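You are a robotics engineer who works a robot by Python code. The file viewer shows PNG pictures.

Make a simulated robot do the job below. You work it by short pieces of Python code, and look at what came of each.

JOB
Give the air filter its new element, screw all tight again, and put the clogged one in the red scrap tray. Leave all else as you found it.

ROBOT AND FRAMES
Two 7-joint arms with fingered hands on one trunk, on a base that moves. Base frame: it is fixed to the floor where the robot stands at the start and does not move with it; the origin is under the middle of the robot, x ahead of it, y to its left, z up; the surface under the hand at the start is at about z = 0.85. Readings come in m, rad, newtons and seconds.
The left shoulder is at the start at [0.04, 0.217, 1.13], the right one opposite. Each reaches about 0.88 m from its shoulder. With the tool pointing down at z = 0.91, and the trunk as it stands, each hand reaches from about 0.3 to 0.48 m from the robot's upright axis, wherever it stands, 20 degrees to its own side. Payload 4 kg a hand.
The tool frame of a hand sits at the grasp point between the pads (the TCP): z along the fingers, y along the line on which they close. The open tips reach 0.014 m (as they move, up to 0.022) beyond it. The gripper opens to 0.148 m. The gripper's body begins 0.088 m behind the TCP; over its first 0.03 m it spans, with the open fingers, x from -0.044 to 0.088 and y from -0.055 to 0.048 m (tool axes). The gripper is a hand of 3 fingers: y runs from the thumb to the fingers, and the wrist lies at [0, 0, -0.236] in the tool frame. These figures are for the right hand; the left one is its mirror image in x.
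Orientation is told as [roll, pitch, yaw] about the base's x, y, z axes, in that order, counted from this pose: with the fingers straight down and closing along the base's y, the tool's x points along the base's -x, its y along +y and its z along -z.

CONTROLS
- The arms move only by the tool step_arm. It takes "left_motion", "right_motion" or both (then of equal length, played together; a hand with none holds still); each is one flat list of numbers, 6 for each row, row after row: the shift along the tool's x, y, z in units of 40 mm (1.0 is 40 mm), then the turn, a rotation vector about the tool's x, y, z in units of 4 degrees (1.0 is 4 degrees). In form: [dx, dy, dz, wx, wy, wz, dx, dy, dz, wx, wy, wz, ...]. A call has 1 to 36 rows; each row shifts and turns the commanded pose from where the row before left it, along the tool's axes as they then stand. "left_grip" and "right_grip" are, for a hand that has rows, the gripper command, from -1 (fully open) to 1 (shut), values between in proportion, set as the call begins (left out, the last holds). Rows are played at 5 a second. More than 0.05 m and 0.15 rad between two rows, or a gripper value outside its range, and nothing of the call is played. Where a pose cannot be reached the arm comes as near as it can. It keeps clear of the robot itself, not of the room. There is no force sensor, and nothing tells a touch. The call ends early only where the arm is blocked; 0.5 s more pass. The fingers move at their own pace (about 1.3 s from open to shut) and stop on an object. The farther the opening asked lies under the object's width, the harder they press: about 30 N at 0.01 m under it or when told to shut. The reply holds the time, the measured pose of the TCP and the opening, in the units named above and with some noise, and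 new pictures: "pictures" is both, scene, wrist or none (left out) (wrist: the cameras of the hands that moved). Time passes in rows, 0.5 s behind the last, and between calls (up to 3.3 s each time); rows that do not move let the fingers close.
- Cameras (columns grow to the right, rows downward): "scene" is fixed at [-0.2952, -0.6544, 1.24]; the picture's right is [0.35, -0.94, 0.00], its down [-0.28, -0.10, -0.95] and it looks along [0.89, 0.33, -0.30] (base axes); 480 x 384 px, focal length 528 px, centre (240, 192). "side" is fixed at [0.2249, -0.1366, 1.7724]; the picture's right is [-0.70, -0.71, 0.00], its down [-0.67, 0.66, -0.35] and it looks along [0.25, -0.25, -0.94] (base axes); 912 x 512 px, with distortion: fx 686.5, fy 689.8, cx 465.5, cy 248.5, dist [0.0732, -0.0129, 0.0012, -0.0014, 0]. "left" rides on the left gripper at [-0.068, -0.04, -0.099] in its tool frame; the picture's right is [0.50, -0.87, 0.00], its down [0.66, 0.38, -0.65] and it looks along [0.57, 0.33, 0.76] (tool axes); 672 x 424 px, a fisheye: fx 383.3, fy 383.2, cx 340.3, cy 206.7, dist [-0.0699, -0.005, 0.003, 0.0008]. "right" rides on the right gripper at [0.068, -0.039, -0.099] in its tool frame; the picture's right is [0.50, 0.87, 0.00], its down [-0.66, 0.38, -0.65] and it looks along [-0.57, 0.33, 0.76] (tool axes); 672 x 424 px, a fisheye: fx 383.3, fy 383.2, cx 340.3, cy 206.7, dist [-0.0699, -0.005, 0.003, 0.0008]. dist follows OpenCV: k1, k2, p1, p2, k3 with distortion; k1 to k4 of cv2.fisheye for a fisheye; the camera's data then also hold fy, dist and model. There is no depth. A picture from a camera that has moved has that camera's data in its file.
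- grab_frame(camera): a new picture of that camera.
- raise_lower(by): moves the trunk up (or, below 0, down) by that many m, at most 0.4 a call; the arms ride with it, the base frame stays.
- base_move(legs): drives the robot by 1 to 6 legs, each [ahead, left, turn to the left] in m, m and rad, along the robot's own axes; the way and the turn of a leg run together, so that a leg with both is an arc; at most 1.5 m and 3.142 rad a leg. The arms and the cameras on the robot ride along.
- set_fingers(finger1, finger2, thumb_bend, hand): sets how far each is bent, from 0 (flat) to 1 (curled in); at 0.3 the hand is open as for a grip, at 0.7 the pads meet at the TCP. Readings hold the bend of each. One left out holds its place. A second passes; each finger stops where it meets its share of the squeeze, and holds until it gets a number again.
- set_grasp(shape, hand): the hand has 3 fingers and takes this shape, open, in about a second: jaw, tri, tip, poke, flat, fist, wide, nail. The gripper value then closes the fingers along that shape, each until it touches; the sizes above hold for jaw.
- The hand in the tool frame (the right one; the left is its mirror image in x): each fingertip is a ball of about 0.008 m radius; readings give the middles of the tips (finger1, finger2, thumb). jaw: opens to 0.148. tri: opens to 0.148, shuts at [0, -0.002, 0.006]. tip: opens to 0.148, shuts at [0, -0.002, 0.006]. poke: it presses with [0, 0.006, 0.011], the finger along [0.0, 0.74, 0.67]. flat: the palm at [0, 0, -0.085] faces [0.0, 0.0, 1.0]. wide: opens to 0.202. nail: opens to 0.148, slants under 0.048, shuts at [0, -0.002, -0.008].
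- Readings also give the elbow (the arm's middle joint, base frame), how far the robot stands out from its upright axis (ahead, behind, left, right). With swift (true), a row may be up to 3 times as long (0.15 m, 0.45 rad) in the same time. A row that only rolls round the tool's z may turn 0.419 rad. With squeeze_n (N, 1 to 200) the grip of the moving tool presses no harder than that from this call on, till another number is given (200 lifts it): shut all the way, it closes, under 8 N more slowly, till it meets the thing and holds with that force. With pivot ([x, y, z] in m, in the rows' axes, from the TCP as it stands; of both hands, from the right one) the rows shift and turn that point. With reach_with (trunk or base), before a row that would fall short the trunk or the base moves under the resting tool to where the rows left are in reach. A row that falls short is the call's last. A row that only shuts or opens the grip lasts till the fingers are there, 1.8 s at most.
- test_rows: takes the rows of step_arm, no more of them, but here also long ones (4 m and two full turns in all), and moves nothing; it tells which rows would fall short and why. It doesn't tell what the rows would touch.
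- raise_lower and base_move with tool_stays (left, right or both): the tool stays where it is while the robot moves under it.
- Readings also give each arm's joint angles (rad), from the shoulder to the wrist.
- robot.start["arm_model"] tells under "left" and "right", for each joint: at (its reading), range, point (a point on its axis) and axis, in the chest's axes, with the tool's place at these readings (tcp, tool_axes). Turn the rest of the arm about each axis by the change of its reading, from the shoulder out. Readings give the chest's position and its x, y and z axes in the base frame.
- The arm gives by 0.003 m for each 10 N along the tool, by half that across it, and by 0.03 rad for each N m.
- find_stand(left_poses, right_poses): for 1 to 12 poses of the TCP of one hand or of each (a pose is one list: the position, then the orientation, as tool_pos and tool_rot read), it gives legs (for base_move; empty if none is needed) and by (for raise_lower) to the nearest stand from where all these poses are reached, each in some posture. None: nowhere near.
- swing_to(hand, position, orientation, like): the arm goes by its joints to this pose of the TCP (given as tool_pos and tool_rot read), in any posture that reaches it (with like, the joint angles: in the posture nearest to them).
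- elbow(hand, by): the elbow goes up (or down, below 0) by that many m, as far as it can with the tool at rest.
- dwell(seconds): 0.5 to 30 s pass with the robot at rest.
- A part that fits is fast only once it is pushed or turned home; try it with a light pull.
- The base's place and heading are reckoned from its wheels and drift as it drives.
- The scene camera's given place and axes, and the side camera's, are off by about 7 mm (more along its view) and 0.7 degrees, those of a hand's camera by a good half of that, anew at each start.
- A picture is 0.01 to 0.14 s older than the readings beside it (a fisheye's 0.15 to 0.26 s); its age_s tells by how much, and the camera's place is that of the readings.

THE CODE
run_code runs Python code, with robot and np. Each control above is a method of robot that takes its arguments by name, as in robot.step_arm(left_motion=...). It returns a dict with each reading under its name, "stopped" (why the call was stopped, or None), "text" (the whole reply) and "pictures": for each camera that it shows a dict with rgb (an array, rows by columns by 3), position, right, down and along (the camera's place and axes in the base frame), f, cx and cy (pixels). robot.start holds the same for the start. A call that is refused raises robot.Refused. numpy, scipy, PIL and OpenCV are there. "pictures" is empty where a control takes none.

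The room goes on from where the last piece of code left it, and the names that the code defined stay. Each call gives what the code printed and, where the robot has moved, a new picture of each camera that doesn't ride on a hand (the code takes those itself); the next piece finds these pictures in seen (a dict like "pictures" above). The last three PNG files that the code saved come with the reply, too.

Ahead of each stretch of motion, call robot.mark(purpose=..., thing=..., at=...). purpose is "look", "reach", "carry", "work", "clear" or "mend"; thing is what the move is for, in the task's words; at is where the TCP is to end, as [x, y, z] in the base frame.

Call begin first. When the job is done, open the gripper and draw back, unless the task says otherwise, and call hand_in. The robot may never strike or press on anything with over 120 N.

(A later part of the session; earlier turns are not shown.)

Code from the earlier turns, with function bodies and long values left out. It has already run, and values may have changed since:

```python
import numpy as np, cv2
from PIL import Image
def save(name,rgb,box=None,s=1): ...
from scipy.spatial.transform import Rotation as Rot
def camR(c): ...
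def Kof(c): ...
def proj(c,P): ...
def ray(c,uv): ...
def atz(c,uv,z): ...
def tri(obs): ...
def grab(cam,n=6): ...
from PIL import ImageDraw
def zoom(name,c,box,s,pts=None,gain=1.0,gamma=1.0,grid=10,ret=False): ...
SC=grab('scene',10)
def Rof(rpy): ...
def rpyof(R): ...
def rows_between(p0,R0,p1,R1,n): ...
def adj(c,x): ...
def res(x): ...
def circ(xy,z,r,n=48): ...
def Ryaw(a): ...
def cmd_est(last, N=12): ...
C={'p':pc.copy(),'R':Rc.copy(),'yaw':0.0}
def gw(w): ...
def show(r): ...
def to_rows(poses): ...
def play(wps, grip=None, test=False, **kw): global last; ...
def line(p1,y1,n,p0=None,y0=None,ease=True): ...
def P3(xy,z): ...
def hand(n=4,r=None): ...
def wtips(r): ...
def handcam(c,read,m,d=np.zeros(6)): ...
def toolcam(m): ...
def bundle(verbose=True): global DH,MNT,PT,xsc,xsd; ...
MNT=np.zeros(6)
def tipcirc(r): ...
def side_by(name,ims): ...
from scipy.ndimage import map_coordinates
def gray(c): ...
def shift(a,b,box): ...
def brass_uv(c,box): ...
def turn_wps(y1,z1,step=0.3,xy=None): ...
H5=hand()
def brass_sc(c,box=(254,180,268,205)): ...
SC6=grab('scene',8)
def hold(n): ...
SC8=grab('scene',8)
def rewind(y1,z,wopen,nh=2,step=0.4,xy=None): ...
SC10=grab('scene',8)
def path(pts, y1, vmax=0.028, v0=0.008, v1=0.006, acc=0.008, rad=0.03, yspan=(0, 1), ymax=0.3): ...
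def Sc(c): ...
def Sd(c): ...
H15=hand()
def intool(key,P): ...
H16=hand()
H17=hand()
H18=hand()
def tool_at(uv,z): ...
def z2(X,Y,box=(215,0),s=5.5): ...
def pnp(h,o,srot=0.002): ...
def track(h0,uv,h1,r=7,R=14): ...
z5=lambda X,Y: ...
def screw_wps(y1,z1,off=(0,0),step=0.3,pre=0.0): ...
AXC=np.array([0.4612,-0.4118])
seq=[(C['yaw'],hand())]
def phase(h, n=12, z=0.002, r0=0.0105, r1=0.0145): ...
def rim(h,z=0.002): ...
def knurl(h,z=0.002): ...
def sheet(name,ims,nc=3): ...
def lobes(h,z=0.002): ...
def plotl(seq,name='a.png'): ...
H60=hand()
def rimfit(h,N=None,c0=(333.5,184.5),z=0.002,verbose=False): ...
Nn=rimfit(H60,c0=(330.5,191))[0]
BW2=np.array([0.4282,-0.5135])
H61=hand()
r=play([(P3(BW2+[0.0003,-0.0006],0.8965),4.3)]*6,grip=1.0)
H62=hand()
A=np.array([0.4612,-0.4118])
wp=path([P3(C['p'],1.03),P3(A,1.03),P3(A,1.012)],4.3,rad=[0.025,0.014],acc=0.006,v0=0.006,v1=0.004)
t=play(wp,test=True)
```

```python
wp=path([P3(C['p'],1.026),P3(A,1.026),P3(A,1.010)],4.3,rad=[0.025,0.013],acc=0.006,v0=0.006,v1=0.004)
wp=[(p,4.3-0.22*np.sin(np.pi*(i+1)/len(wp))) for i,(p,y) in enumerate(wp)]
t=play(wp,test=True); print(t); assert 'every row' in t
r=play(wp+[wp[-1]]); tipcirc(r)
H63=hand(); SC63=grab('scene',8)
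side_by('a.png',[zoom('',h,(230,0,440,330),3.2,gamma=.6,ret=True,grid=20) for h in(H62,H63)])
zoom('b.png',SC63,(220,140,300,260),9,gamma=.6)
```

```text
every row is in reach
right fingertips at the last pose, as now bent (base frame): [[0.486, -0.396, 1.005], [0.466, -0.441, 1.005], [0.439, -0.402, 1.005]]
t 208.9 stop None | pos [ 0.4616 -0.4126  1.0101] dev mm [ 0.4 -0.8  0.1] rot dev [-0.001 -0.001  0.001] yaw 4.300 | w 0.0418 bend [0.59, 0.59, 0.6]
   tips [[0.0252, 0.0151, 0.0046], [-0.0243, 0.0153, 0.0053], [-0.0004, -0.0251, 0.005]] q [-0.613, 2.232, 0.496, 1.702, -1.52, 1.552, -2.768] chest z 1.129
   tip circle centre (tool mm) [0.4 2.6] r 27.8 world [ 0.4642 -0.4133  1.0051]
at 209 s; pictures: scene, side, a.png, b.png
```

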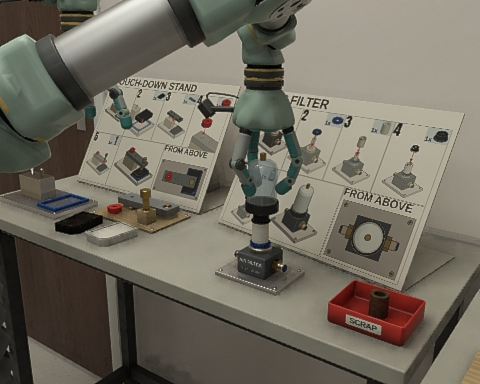

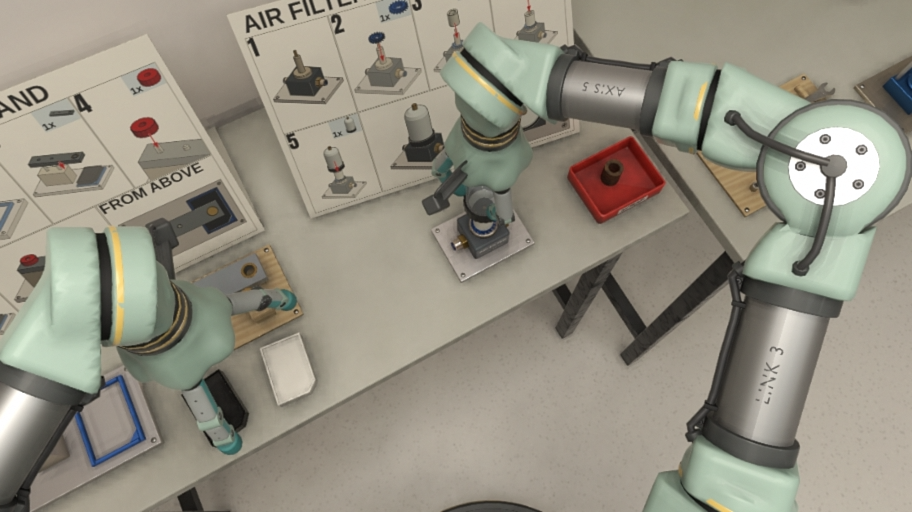

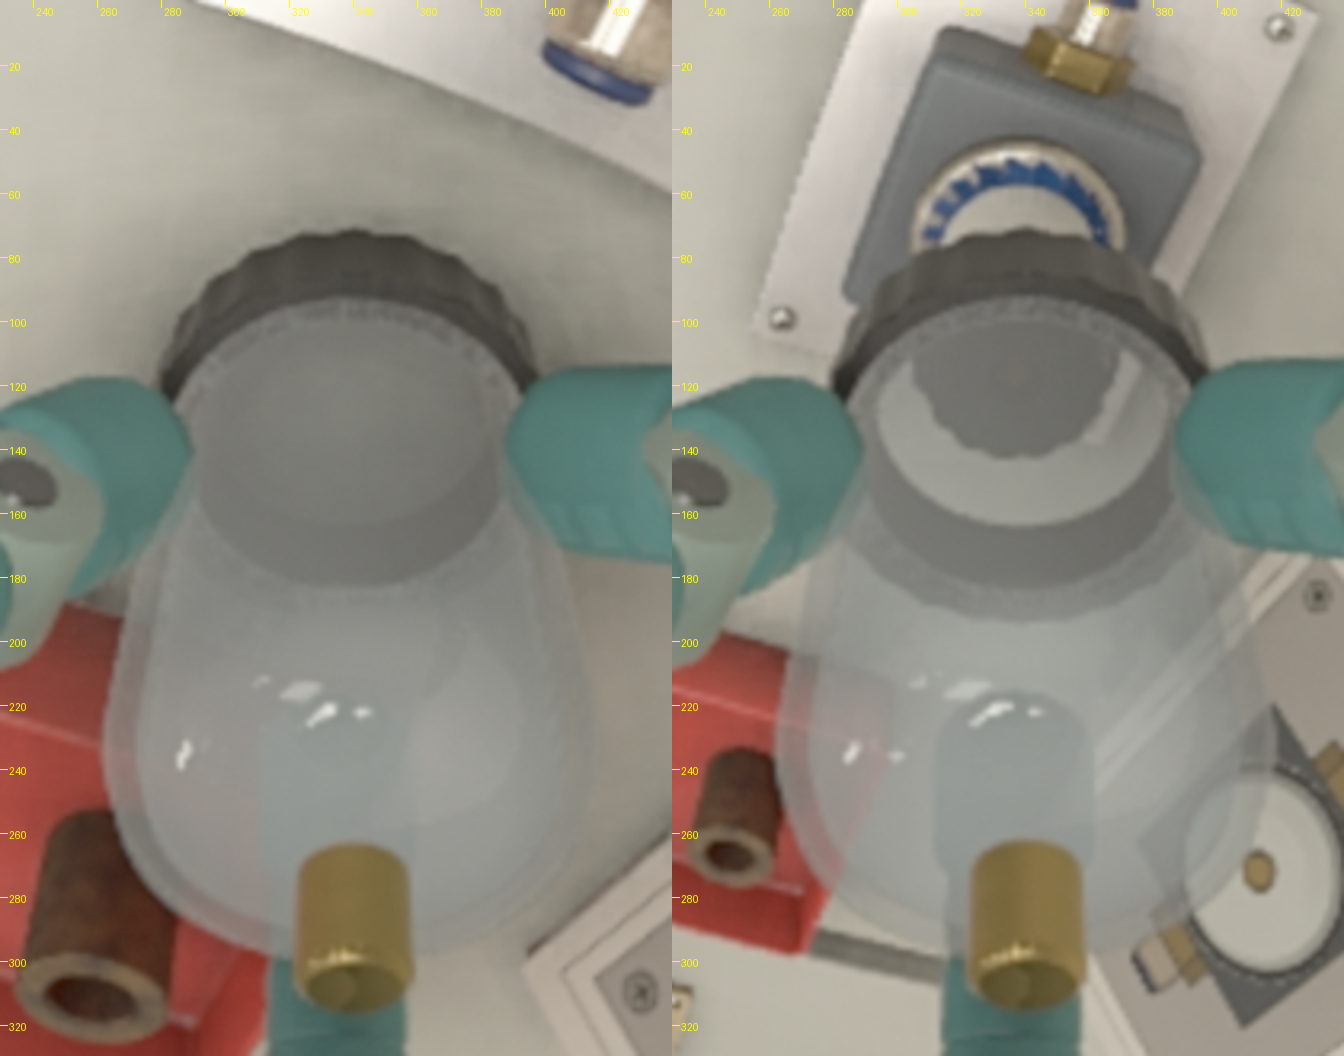

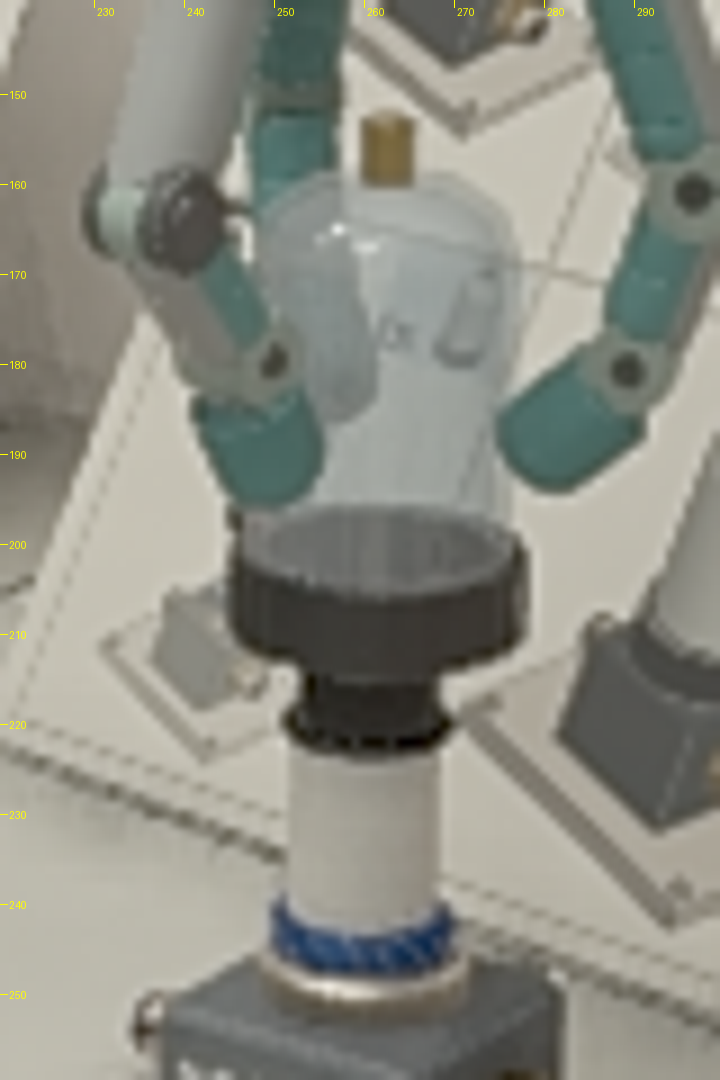

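```python
A=np.array([0.4600,-0.4106])
wp=[(P3(A,z),4.3) for z in(1.005,0.995,0.982,0.969,0.960,0.956,0.956)]
r=play(wp); tipcirc(r)
H64=hand(); SC64=grab('scene',10); SD64=grab('side',8)
side_by('a.png',[zoom('',h,(230,0,440,330),3.2,gamma=.6,ret=True,grid=20) for h in(H5,H64)])
side_by('b.png',[zoom('',s,(232,180,292,265),11,gamma=.6,ret=True) for s in(SC10,SC64)])
```

```text
t 210.5 stop None | pos [ 0.4607 -0.4111  0.9555] dev mm [ 0.7 -0.5 -0.5] rot dev [ 0.001 -0.001  0.   ] yaw 4.300 | w 0.0418 bend [0.59, 0.59, 0.6]
   tips [[0.0252, 0.0151, 0.0046], [-0.0243, 0.0153, 0.0053], [-0.0004, -0.0251, 0.005]] q [-0.721, 2.185, 0.515, 1.758, -1.576, 1.435, -2.662] chest z 1.1297
   tip circle centre (tool mm) [0.4 2.6] r 27.8 world [ 0.4633 -0.4118  0.9505]
at 211 s; pictures: scene, side, a.png, b.png
```

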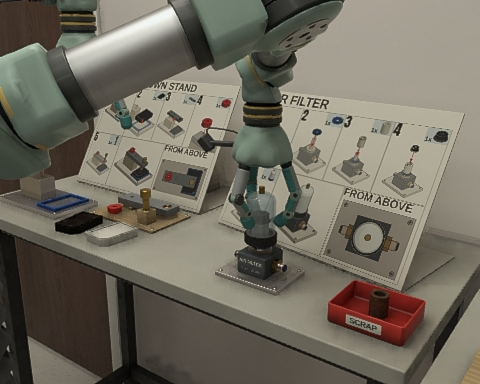

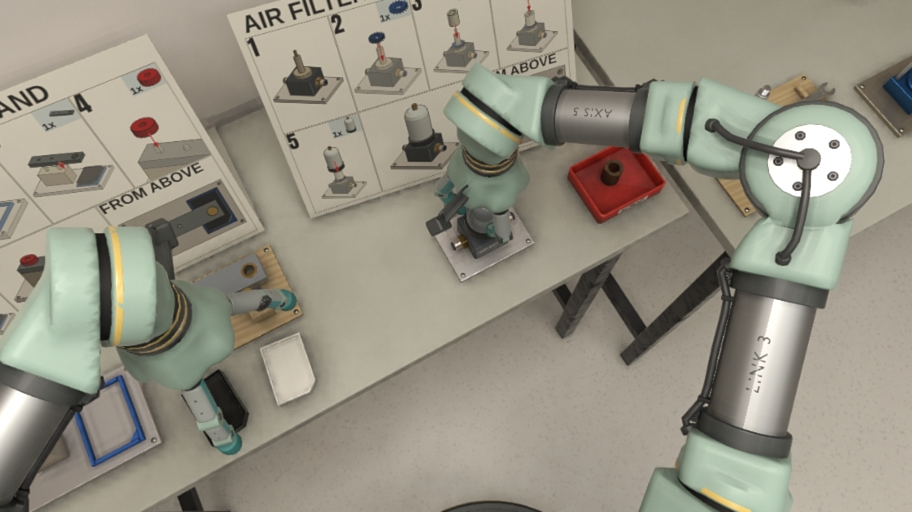

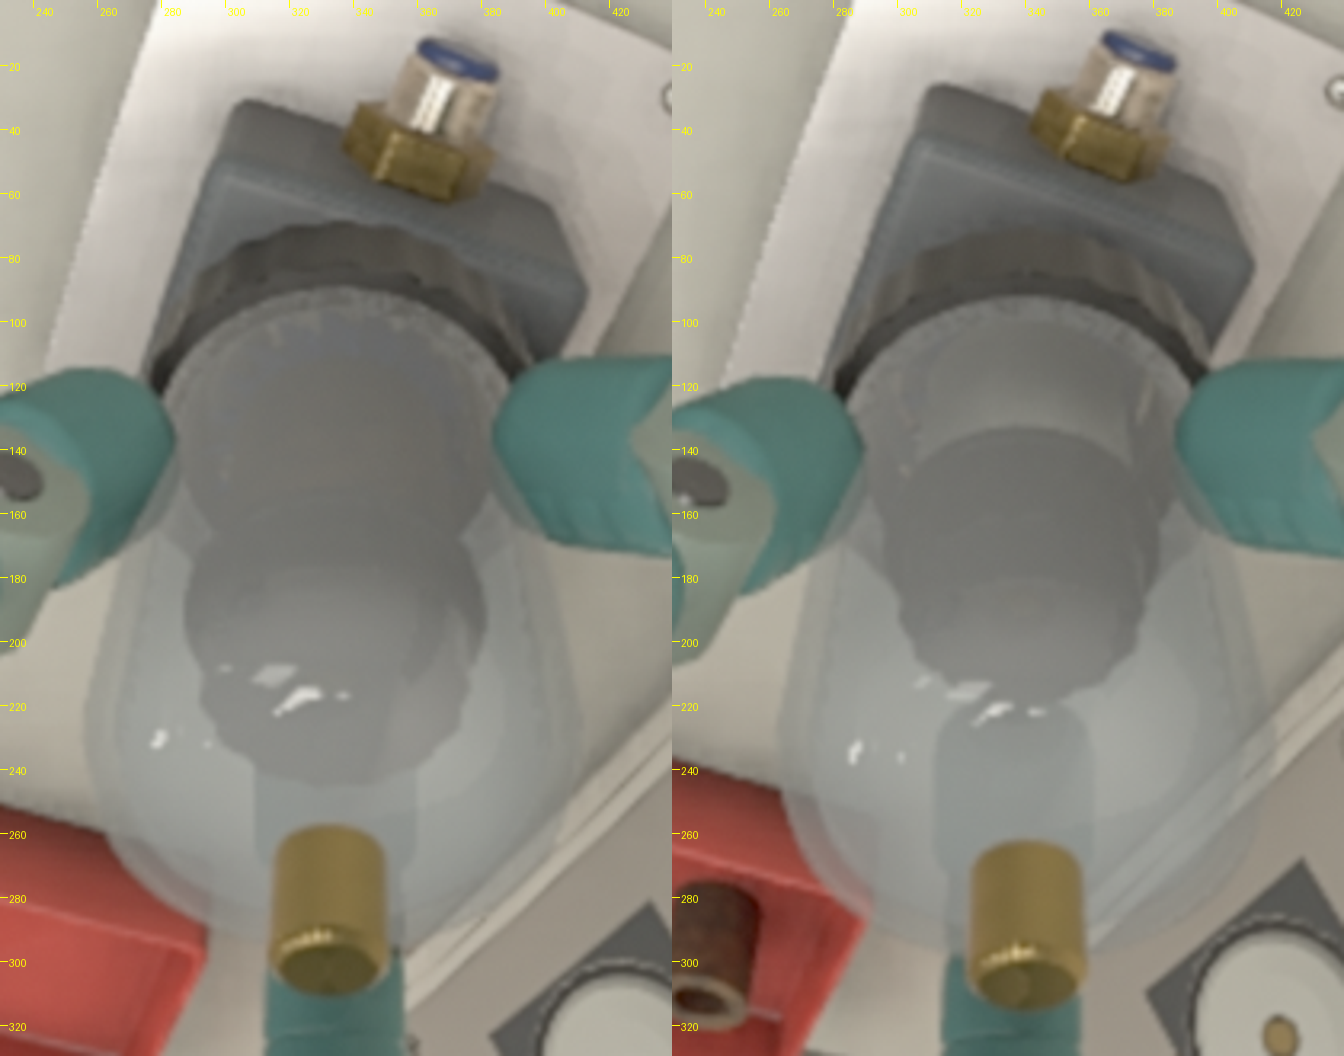

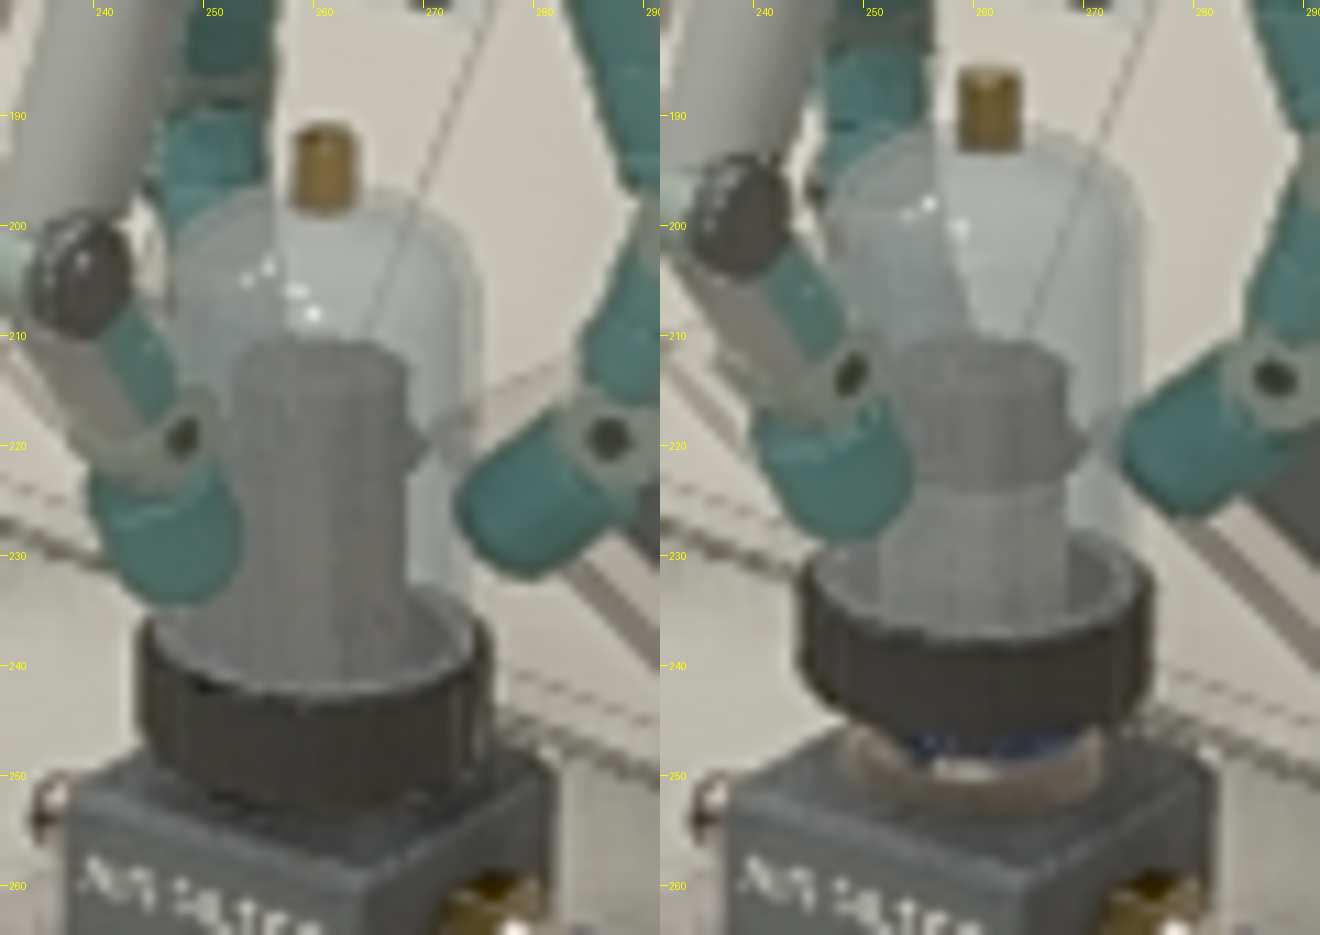

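```python
A=np.array([0.4599,-0.4103])
r=play([(P3(A,z),4.3) for z in(0.9525,0.9495,0.9475,0.946,0.946)]); tipcirc(r)
H65=hand(); SC65=grab('scene',10)
print(brass_sc(SC10),brass_sc(SC65))
side_by('b.png',[zoom('',s,(232,180,292,265),11,gamma=.6,ret=True) for s in(SC10,SC65)])
```

```text
t 211.7 stop None | pos [ 0.4599 -0.4109  0.9463] dev mm [ 0.  -0.6  0.3] rot dev [-0.002 -0.001  0.002] yaw 4.300 | w 0.0418 bend [0.59, 0.59, 0.6]
   tips [[0.0252, 0.0151, 0.0046], [-0.0243, 0.0153, 0.0053], [-0.0004, -0.0251, 0.005]] q [-0.738, 2.185, 0.515, 1.766, -1.581, 1.41, -2.642] chest z 1.1297
   tip circle centre (tool mm) [0.4 2.6] r 27.8 world [ 0.4625 -0.4116  0.9413]
[261.06 194.89] [261.03 194.51]
at 212 s; pictures: scene, side, b.png
```

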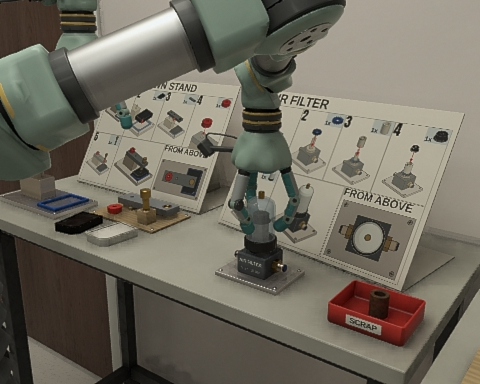

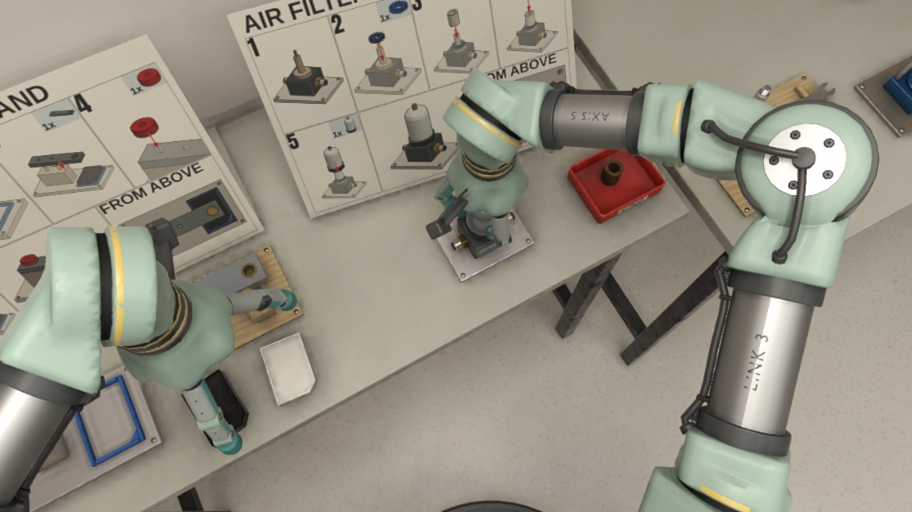

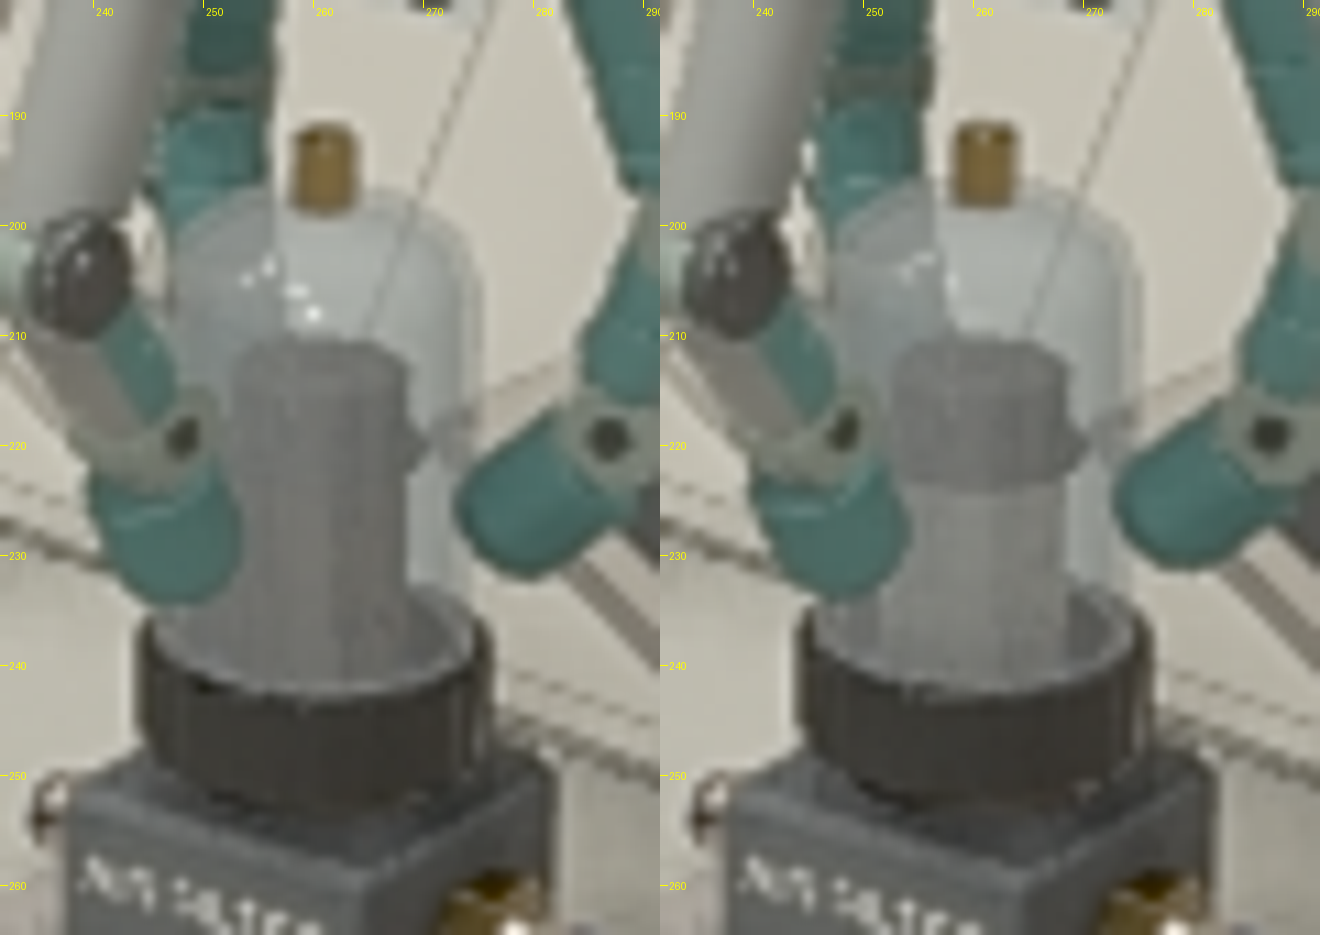

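```python
AXC=np.array([0.4616,-0.4114])
robot.mark(purpose='work',thing='air filter bowl (screw on)',at=[AXC[0],AXC[1],0.942])
wp=screw_wps(-1.2,0.9428,off=(0.0,0.002),pre=0.0014)
try: r=play(wp)
except robot.Refused as e:
    print('refused',e); r=play(wp,swift=True)
tipcirc(r)
AXC=np.array([0.4614,-0.4118])
r=rewind(4.3,0.9445,0.064,xy=AXC)
H66=hand(); SC66=grab('scene',10)
print(brass_sc(SC65),brass_sc(SC66),brass_sc(SC8),brass_sc(SC6),brass_sc(SC))
side_by('b.png',[zoom('',s,(232,180,292,265),11,gamma=.6,ret=True) for s in(SC65,SC66)])
zoom('a.png',H66,(200,0,470,330),3.2,gamma=.6,grid=20)
```

```text
t 216.2 stop None | pos [ 0.4615 -0.4124  0.9447] dev mm [ 1.8 -0.3  1.9] rot dev [-0.001 -0.001  0.004] yaw -1.200 | w 0.0418 bend [0.59, 0.59, 0.6]
   tips [[0.0246, 0.0152, 0.0041], [-0.0255, 0.0146, 0.0056], [0.0005, -0.0258, 0.0047]] q [-0.738, 2.19, 0.503, 1.758, -1.569, 1.401, 2.847] chest z 1.1271
   tip circle centre (tool mm) [-0.3  2.3] r 28.1 world [ 0.4637 -0.4119  0.9399]
t 220.1 stop None | pos [ 0.462  -0.4108  0.9448] dev mm [0.6 1.  0.3] rot dev [0.003 0.003 0.001] yaw 4.300 | w 0.0646 bend [0.53, 0.53, 0.52]
   tips [[0.0341, 0.0199, 0.0061], [-0.034, 0.0208, 0.0065], [0.0001, -0.0404, 0.0068]] q [-0.75, 2.185, 0.518, 1.752, -1.574, 1.41, -2.655] chest z 1.1295
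[261.03 194.51] [261.  195.6] [261.02 195.93] [261.05 196.98] [260.79 197.66]
at 220 s; pictures: scene, side, b.png, a.png
```

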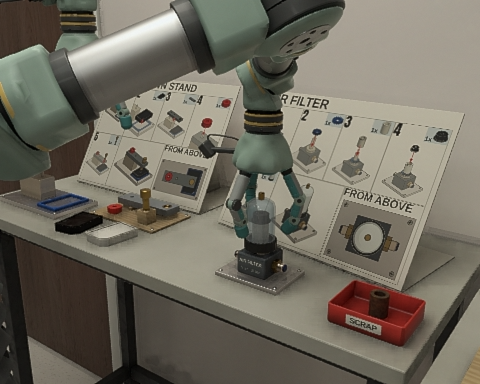

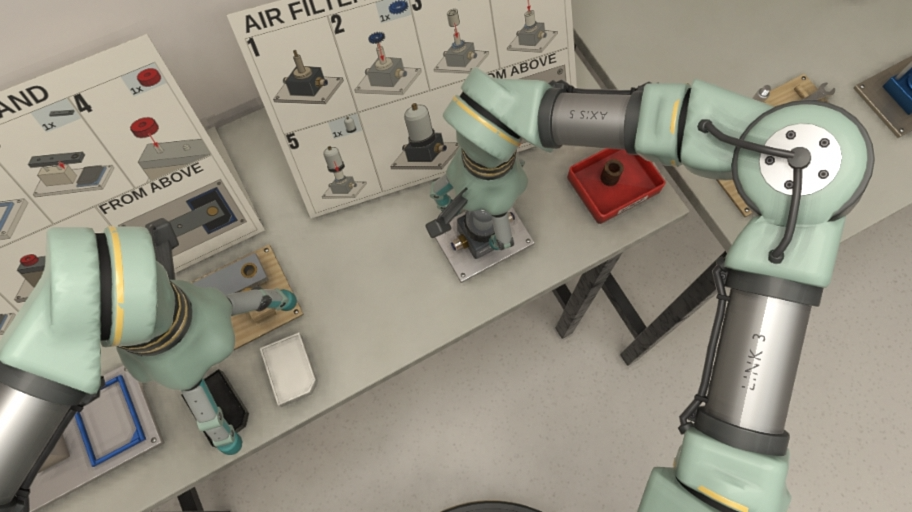

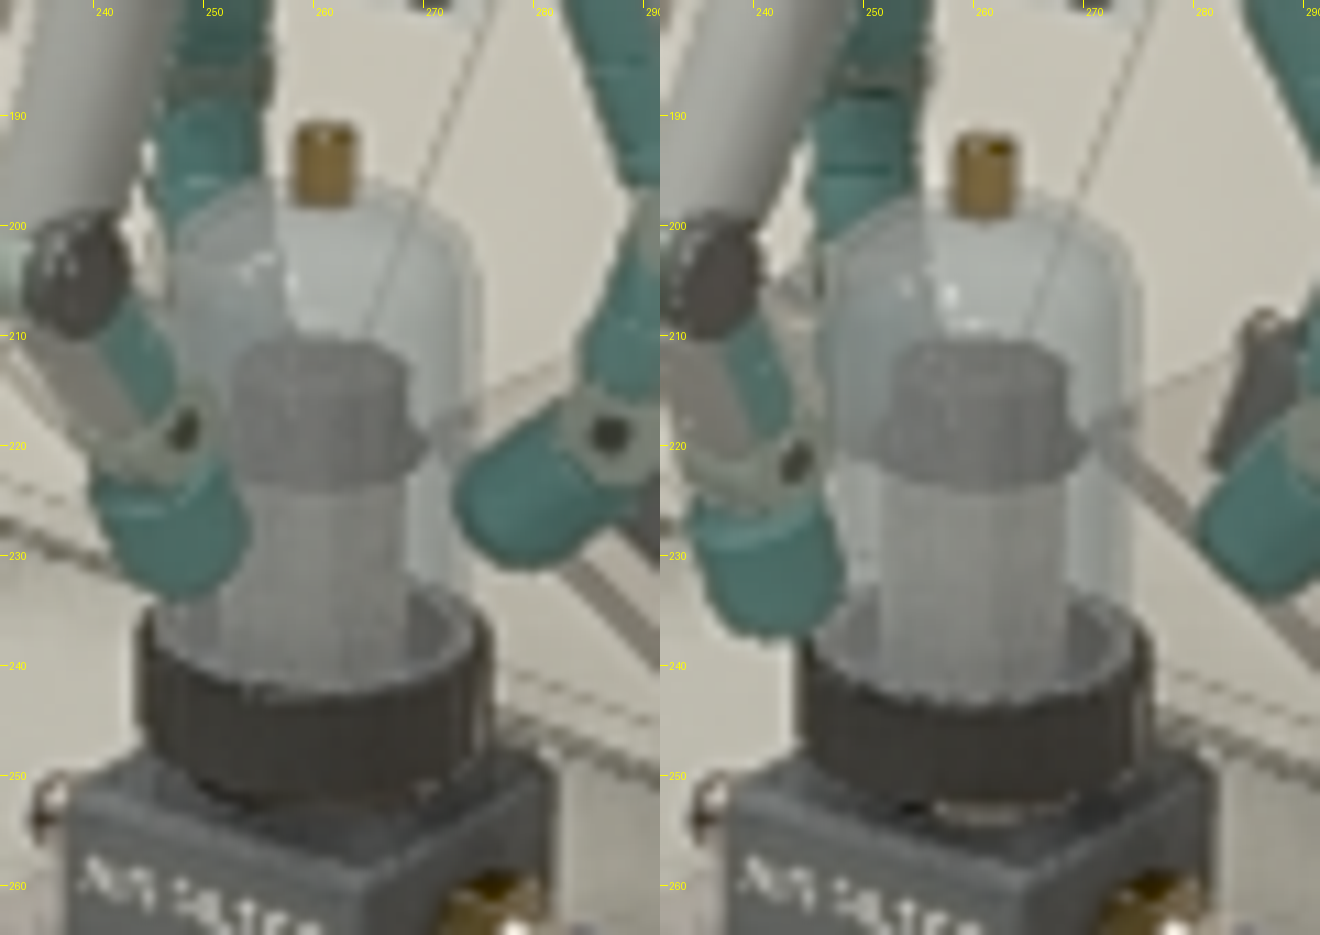

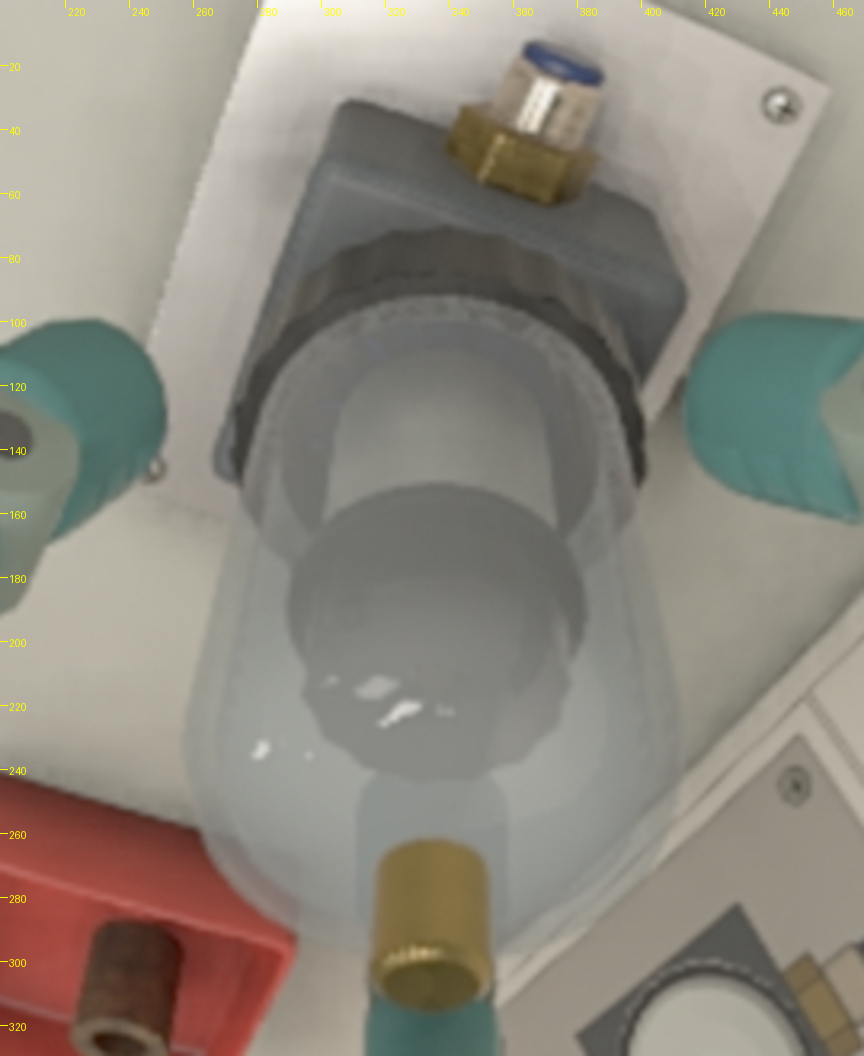

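```python
r=play(hold(1),grip=1.0); tipcirc(r)
r=play(turn_wps(-1.2,0.9445-0.0021)); tipcirc(r)
r=rewind(4.3,0.9428,0.064,xy=AXC); SC67=grab('scene',10); print(brass_sc(SC67))
r=play(hold(1),grip=1.0); tipcirc(r)
r=play(turn_wps(-1.2,0.9428-0.0021)); tipcirc(r)
r=rewind(4.3,0.9412,0.064,xy=AXC); SC68=grab('scene',10); print(brass_sc(SC68))
H68=hand()
side_by('b.png',[zoom('',s,(232,180,292,265),11,gamma=.6,ret=True) for s in(SC,SC68)])
zoom('a.png',H68,(200,0,470,330),3.2,gamma=.6,grid=20)
```

```text
t 222.2 stop None | pos [ 0.4606 -0.4106  0.9434] dev mm [-0.8  1.2 -1.1] rot dev [ 0.004  0.002 -0.005] yaw 4.300 | w 0.042 bend [0.59, 0.59, 0.59]
   tips [[0.0244, 0.0151, 0.0043], [-0.0243, 0.0156, 0.0046], [-0.0001, -0.0262, 0.0048]] q [-0.75, 2.183, 0.517, 1.756, -1.576, 1.408, -2.646] chest z 1.1295
   tip circle centre (tool mm) [-0.1  1.7] r 27.9 world [ 0.4621 -0.4114  0.9388]
t 226.8 stop None | pos [ 0.462  -0.4119  0.9415] dev mm [ 0.6 -0.1 -0.9] rot dev [ 0.002  0.003 -0.006] yaw -1.200 | w 0.0425 bend [0.59, 0.6, 0.59]
   tips [[0.0249, 0.0141, 0.0056], [-0.0242, 0.0143, 0.0053], [-0.0004, -0.0271, 0.0052]] q [-0.756, 2.187, 0.52, 1.751, -1.576, 1.408, 2.854] chest z 1.1295
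   tip circle centre (tool mm) [0.3 0.8] r 27.9 world [ 0.4627 -0.4113  0.9361]
t 232.1 stop None | pos [ 0.4613 -0.4117  0.9422] dev mm [-0.1  0.1 -0.6] rot dev [-0.001  0.002 -0.003] yaw 4.300 | w 0.0647 bend [0.53, 0.53, 0.52]
   tips [[0.0338, 0.0198, 0.0059], [-0.0356, 0.0198, 0.0067], [0.0004, -0.0401, 0.0059]] q [-0.744, 2.194, 0.503, 1.754, -1.566, 1.4, -2.648] chest z 1.1266
[260.99 196.62]
t 233.7 stop None | pos [ 0.4612 -0.4114  0.9409] dev mm [-0.2  0.4 -1.9] rot dev [-0.001  0.003 -0.003] yaw 4.300 | w 0.0431 bend [0.59, 0.6, 0.59]
   tips [[0.0235, 0.0142, 0.0046], [-0.024, 0.014, 0.0055], [0.0007, -0.0262, 0.0055]] q [-0.745, 2.194, 0.503, 1.754, -1.566, 1.398, -2.646] chest z 1.1266
   tip circle centre (tool mm) [-0.2  0.9] r 27.2 world [ 0.462  -0.412   0.9357]
t 238.2 stop None | pos [ 0.4619 -0.4115  0.9401] dev mm [ 0.5  0.3 -0.6] rot dev [-0.003  0.001 -0.008] yaw -1.200 | w 0.0432 bend [0.6, 0.6, 0.58]
   tips [[0.0235, 0.0142, 0.0046], [-0.024, 0.014, 0.0055], [0.0007, -0.0262, 0.0055]] q [-0.757, 2.187, 0.515, 1.759, -1.58, 1.395, 2.871] chest z 1.1292
   tip circle centre (tool mm) [-0.2  0.9] r 27.2 world [ 0.4628 -0.4114  0.9349]
t 242.9 stop None | pos [ 0.4629 -0.4121  0.9418] dev mm [ 1.5 -0.3  0.6] rot dev [ 0.003  0.004 -0.003] yaw 4.300 | w 0.0633 bend [0.53, 0.53, 0.53]
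   tips [[0.0336, 0.0195, 0.005], [-0.0351, 0.0196, 0.0056], [-0.0004, -0.0404, 0.0055]] q [-0.757, 2.187, 0.52, 1.751, -1.574, 1.405, -2.649] chest z 1.1281
[260.95 197.62]
at 243 s; pictures: scene, side, b.png, a.png
```

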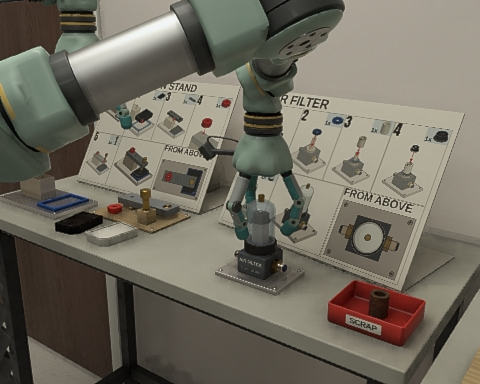

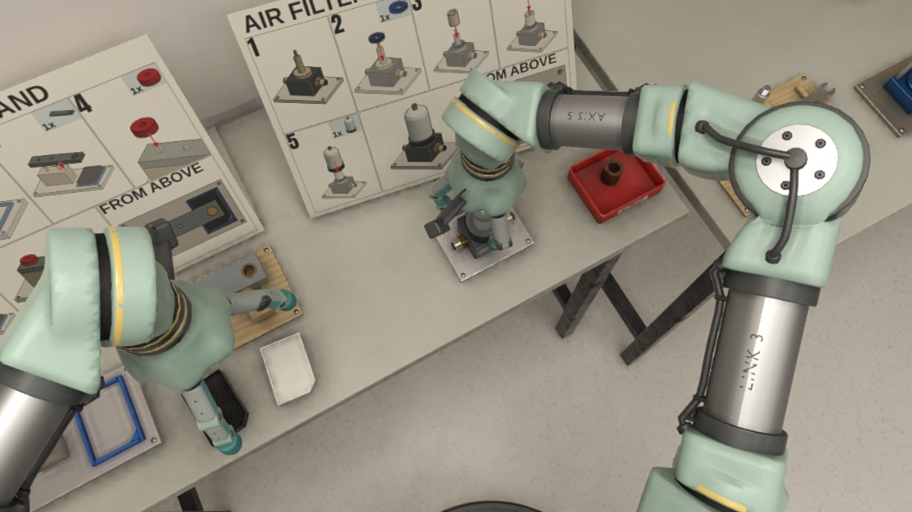

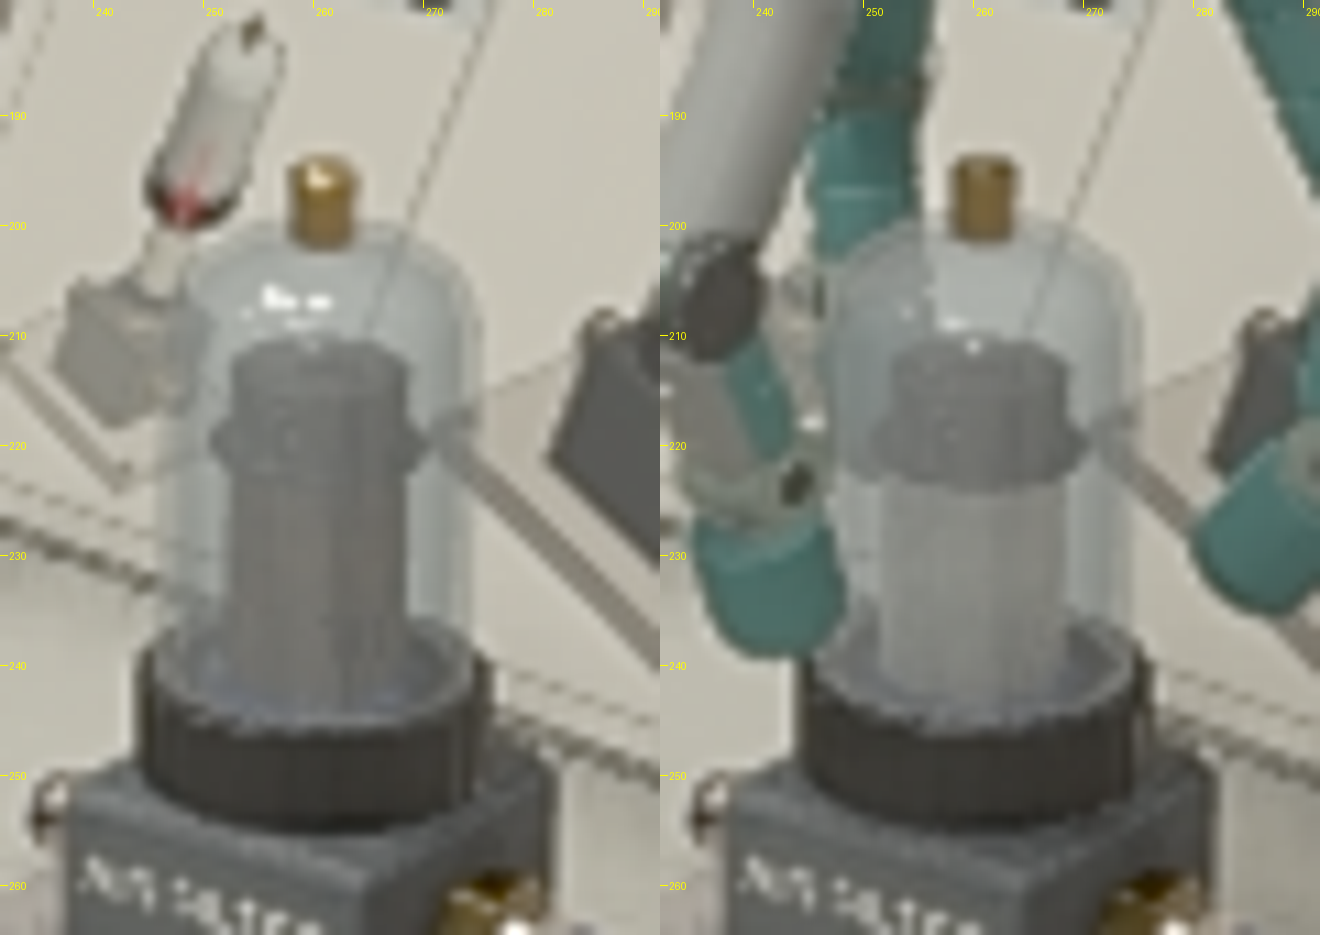

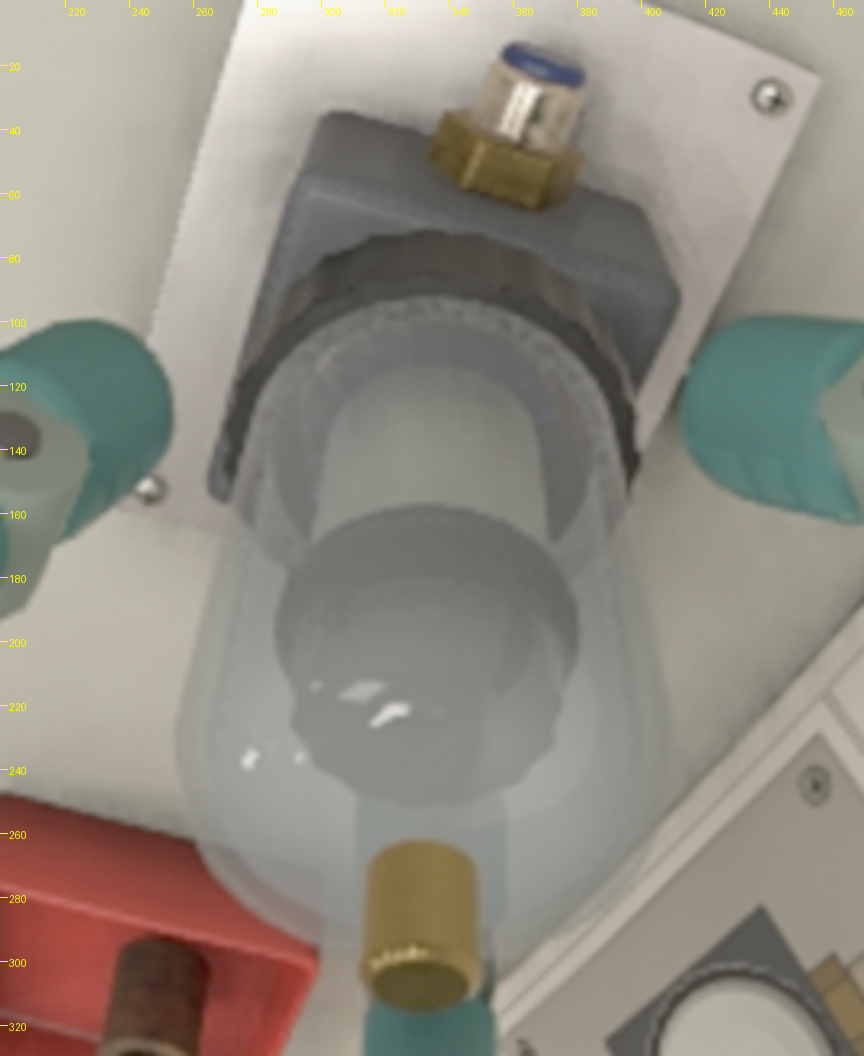

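```python
r=play(hold(1),grip=1.0); tipcirc(r)
wp=turn_wps(2.75,0.9405); r=play(wp+[wp[-1]]); seqb=[(C['yaw'],hand(6))]
def unroll(h,z=0.0455,c=(0,0.0005)):
    tc=toolcam(MNT); th=np.radians(np.arange(-90,30,0.25)); rr=np.arange(0.029,0.020,-0.0001)
    P=np.stack([c[0]+np.outer(rr,np.cos(th)),c[1]+np.outer(rr,np.sin(th)),np.full((len(rr),len(th)),z)],-1); uv=proj(tc,P.reshape(-1,3))
    s=map_coordinates(gray(h),[uv[:,1],uv[:,0]],order=3).reshape(len(rr),len(th)); return th,rr,s
def showun(seq,name='a.png'):
    ims=[]
    for y,h in seq:
        th,rr,s=unroll(h); im=Image.fromarray(np.clip((s-15)*3.2,0,255).astype(np.uint8)).convert('RGB').resize((1200,130),Image.BICUBIC); d=ImageDraw.Draw(im); d.text((2,2),'%.2f'%y,fill=(255,255,0))
        for X in range(0,1200,100): d.line([X,0,X,10],fill=(255,0,0))
        ims.append(im)
    sheet(name,ims,1)
def step(dy=0.15):
    y=C['yaw']-dy; r=play([(C['p'].copy(),y+dy/3),(C['p'].copy(),y)]); seqb.append((y,hand(6)))
    T=np.array(r['right_fingertips']); an=np.degrees(np.arctan2(T[:2,1],T[:2,0]))-[30,150]
    e=Rot.from_matrix(Rof(r['right_tool_rot'])@C['R'].T).as_rotvec()[2]; print('   finger lag deg',an.round(1),'wrist lag',round(e,3)); return e,an.mean()
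for i in range(6):
    e,a=step()
    if e>0.035 or a<-10: break
showun(seqb)
```

```text
t 244.7 stop None | pos [ 0.4612 -0.4109  0.9404] dev mm [-0.2  0.9 -0.8] rot dev [ 0.004  0.007 -0.006] yaw 4.300 | w 0.042 bend [0.6, 0.59, 0.59]
   tips [[0.0238, 0.0156, 0.0057], [-0.0242, 0.0147, 0.0053], [0.0, -0.0254, 0.005]] q [-0.759, 2.185, 0.518, 1.752, -1.574, 1.405, -2.642] chest z 1.1282
   tip circle centre (tool mm) [0. 2.] r 27.4 world [ 0.463  -0.4116  0.9351]
t 246.8 stop None | pos [ 0.4633 -0.4118  0.9398] dev mm [ 1.9  0.  -0.7] rot dev [ 0.002 -0.002 -0.001] yaw 2.750 | w 0.042 bend [0.59, 0.59, 0.59]
   tips [[0.0249, 0.0142, 0.0048], [-0.0242, 0.0147, 0.0053], [-0.0003, -0.0268, 0.0048]] q [-0.764, 2.178, 0.525, 1.759, -1.587, 1.396, -1.086] chest z 1.1292
t 247.5 stop None | pos [ 0.4635 -0.4119  0.9398] dev mm [ 2.1 -0.1 -0.7] rot dev [ 0.005  0.001 -0.001] yaw 2.600 | w 0.042 bend [0.6, 0.59, 0.59]
   tips [[0.0249, 0.0142, 0.0048], [-0.0242, 0.0147, 0.0053], [-0.0003, -0.0268, 0.0048]] q [-0.764, 2.182, 0.522, 1.754, -1.578, 1.396, -0.942] chest z 1.1292
   finger lag deg [-0.3 -1.3] wrist lag -0.001
t 248.4 stop None | pos [ 0.464  -0.4128  0.9398] dev mm [ 2.6 -1.  -0.7] rot dev [-0.    -0.006 -0.001] yaw 2.450 | w 0.0421 bend [0.6, 0.59, 0.59]
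   tips [[0.0241, 0.014, 0.005], [-0.0253, 0.0139, 0.0045], [-0.0003, -0.0268, 0.0048]] q [-0.757, 2.182, 0.515, 1.761, -1.581, 1.388, -0.782] chest z 1.1292
   finger lag deg [0.2 1.2] wrist lag -0.001
t 249.1 stop None | pos [ 0.464  -0.413   0.9398] dev mm [ 2.6 -1.2 -0.7] rot dev [ 0.002 -0.005  0.002] yaw 2.300 | w 0.0421 bend [0.6, 0.59, 0.59]
   tips [[0.0241, 0.014, 0.005], [-0.0253, 0.0139, 0.0045], [-0.0003, -0.0268, 0.0048]] q [-0.757, 2.185, 0.511, 1.758, -1.576, 1.384, -0.641] chest z 1.1291
   finger lag deg [0.2 1.2] wrist lag 0.002
t 249.8 stop None | pos [ 0.4639 -0.4129  0.9397] dev mm [ 2.5 -1.1 -0.8] rot dev [ 0.003 -0.003  0.007] yaw 2.150 | w 0.0421 bend [0.6, 0.59, 0.59]
   tips [[0.0241, 0.014, 0.005], [-0.0244, 0.0135, 0.0046], [-0.0003, -0.0268, 0.0048]] q [-0.756, 2.189, 0.506, 1.756, -1.569, 1.382, -0.497] chest z 1.1292
   finger lag deg [0.2 1. ] wrist lag 0.007
t 250.5 stop None | pos [ 0.4636 -0.4128  0.9398] dev mm [ 2.2 -1.  -0.7] rot dev [ 0.006 -0.006  0.008] yaw 2.000 | w 0.0419 bend [0.6, 0.6, 0.59]
   tips [[0.025, 0.0127, 0.0045], [-0.0236, 0.0148, 0.0054], [-0.0003, -0.0268, 0.0048]] q [-0.759, 2.176, 0.522, 1.758, -1.581, 1.396, -0.351] chest z 1.1295
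   finger lag deg [-3.1 -2.1] wrist lag 0.008
t 251.2 stop None | pos [ 0.4635 -0.4125  0.9397] dev mm [ 2.1 -0.7 -0.8] rot dev [-0.    -0.003  0.009] yaw 1.850 | w 0.0418 bend [0.6, 0.6, 0.59]
   tips [[0.0268, 0.0114, 0.005], [-0.0237, 0.0153, 0.0056], [0.0004, -0.027, 0.006]] q [-0.756, 2.183, 0.515, 1.763, -1.583, 1.391, -0.194] chest z 1.1295
   finger lag deg [-7.  -2.8] wrist lag 0.009
at 251 s; pictures: scene, side, a.png
```

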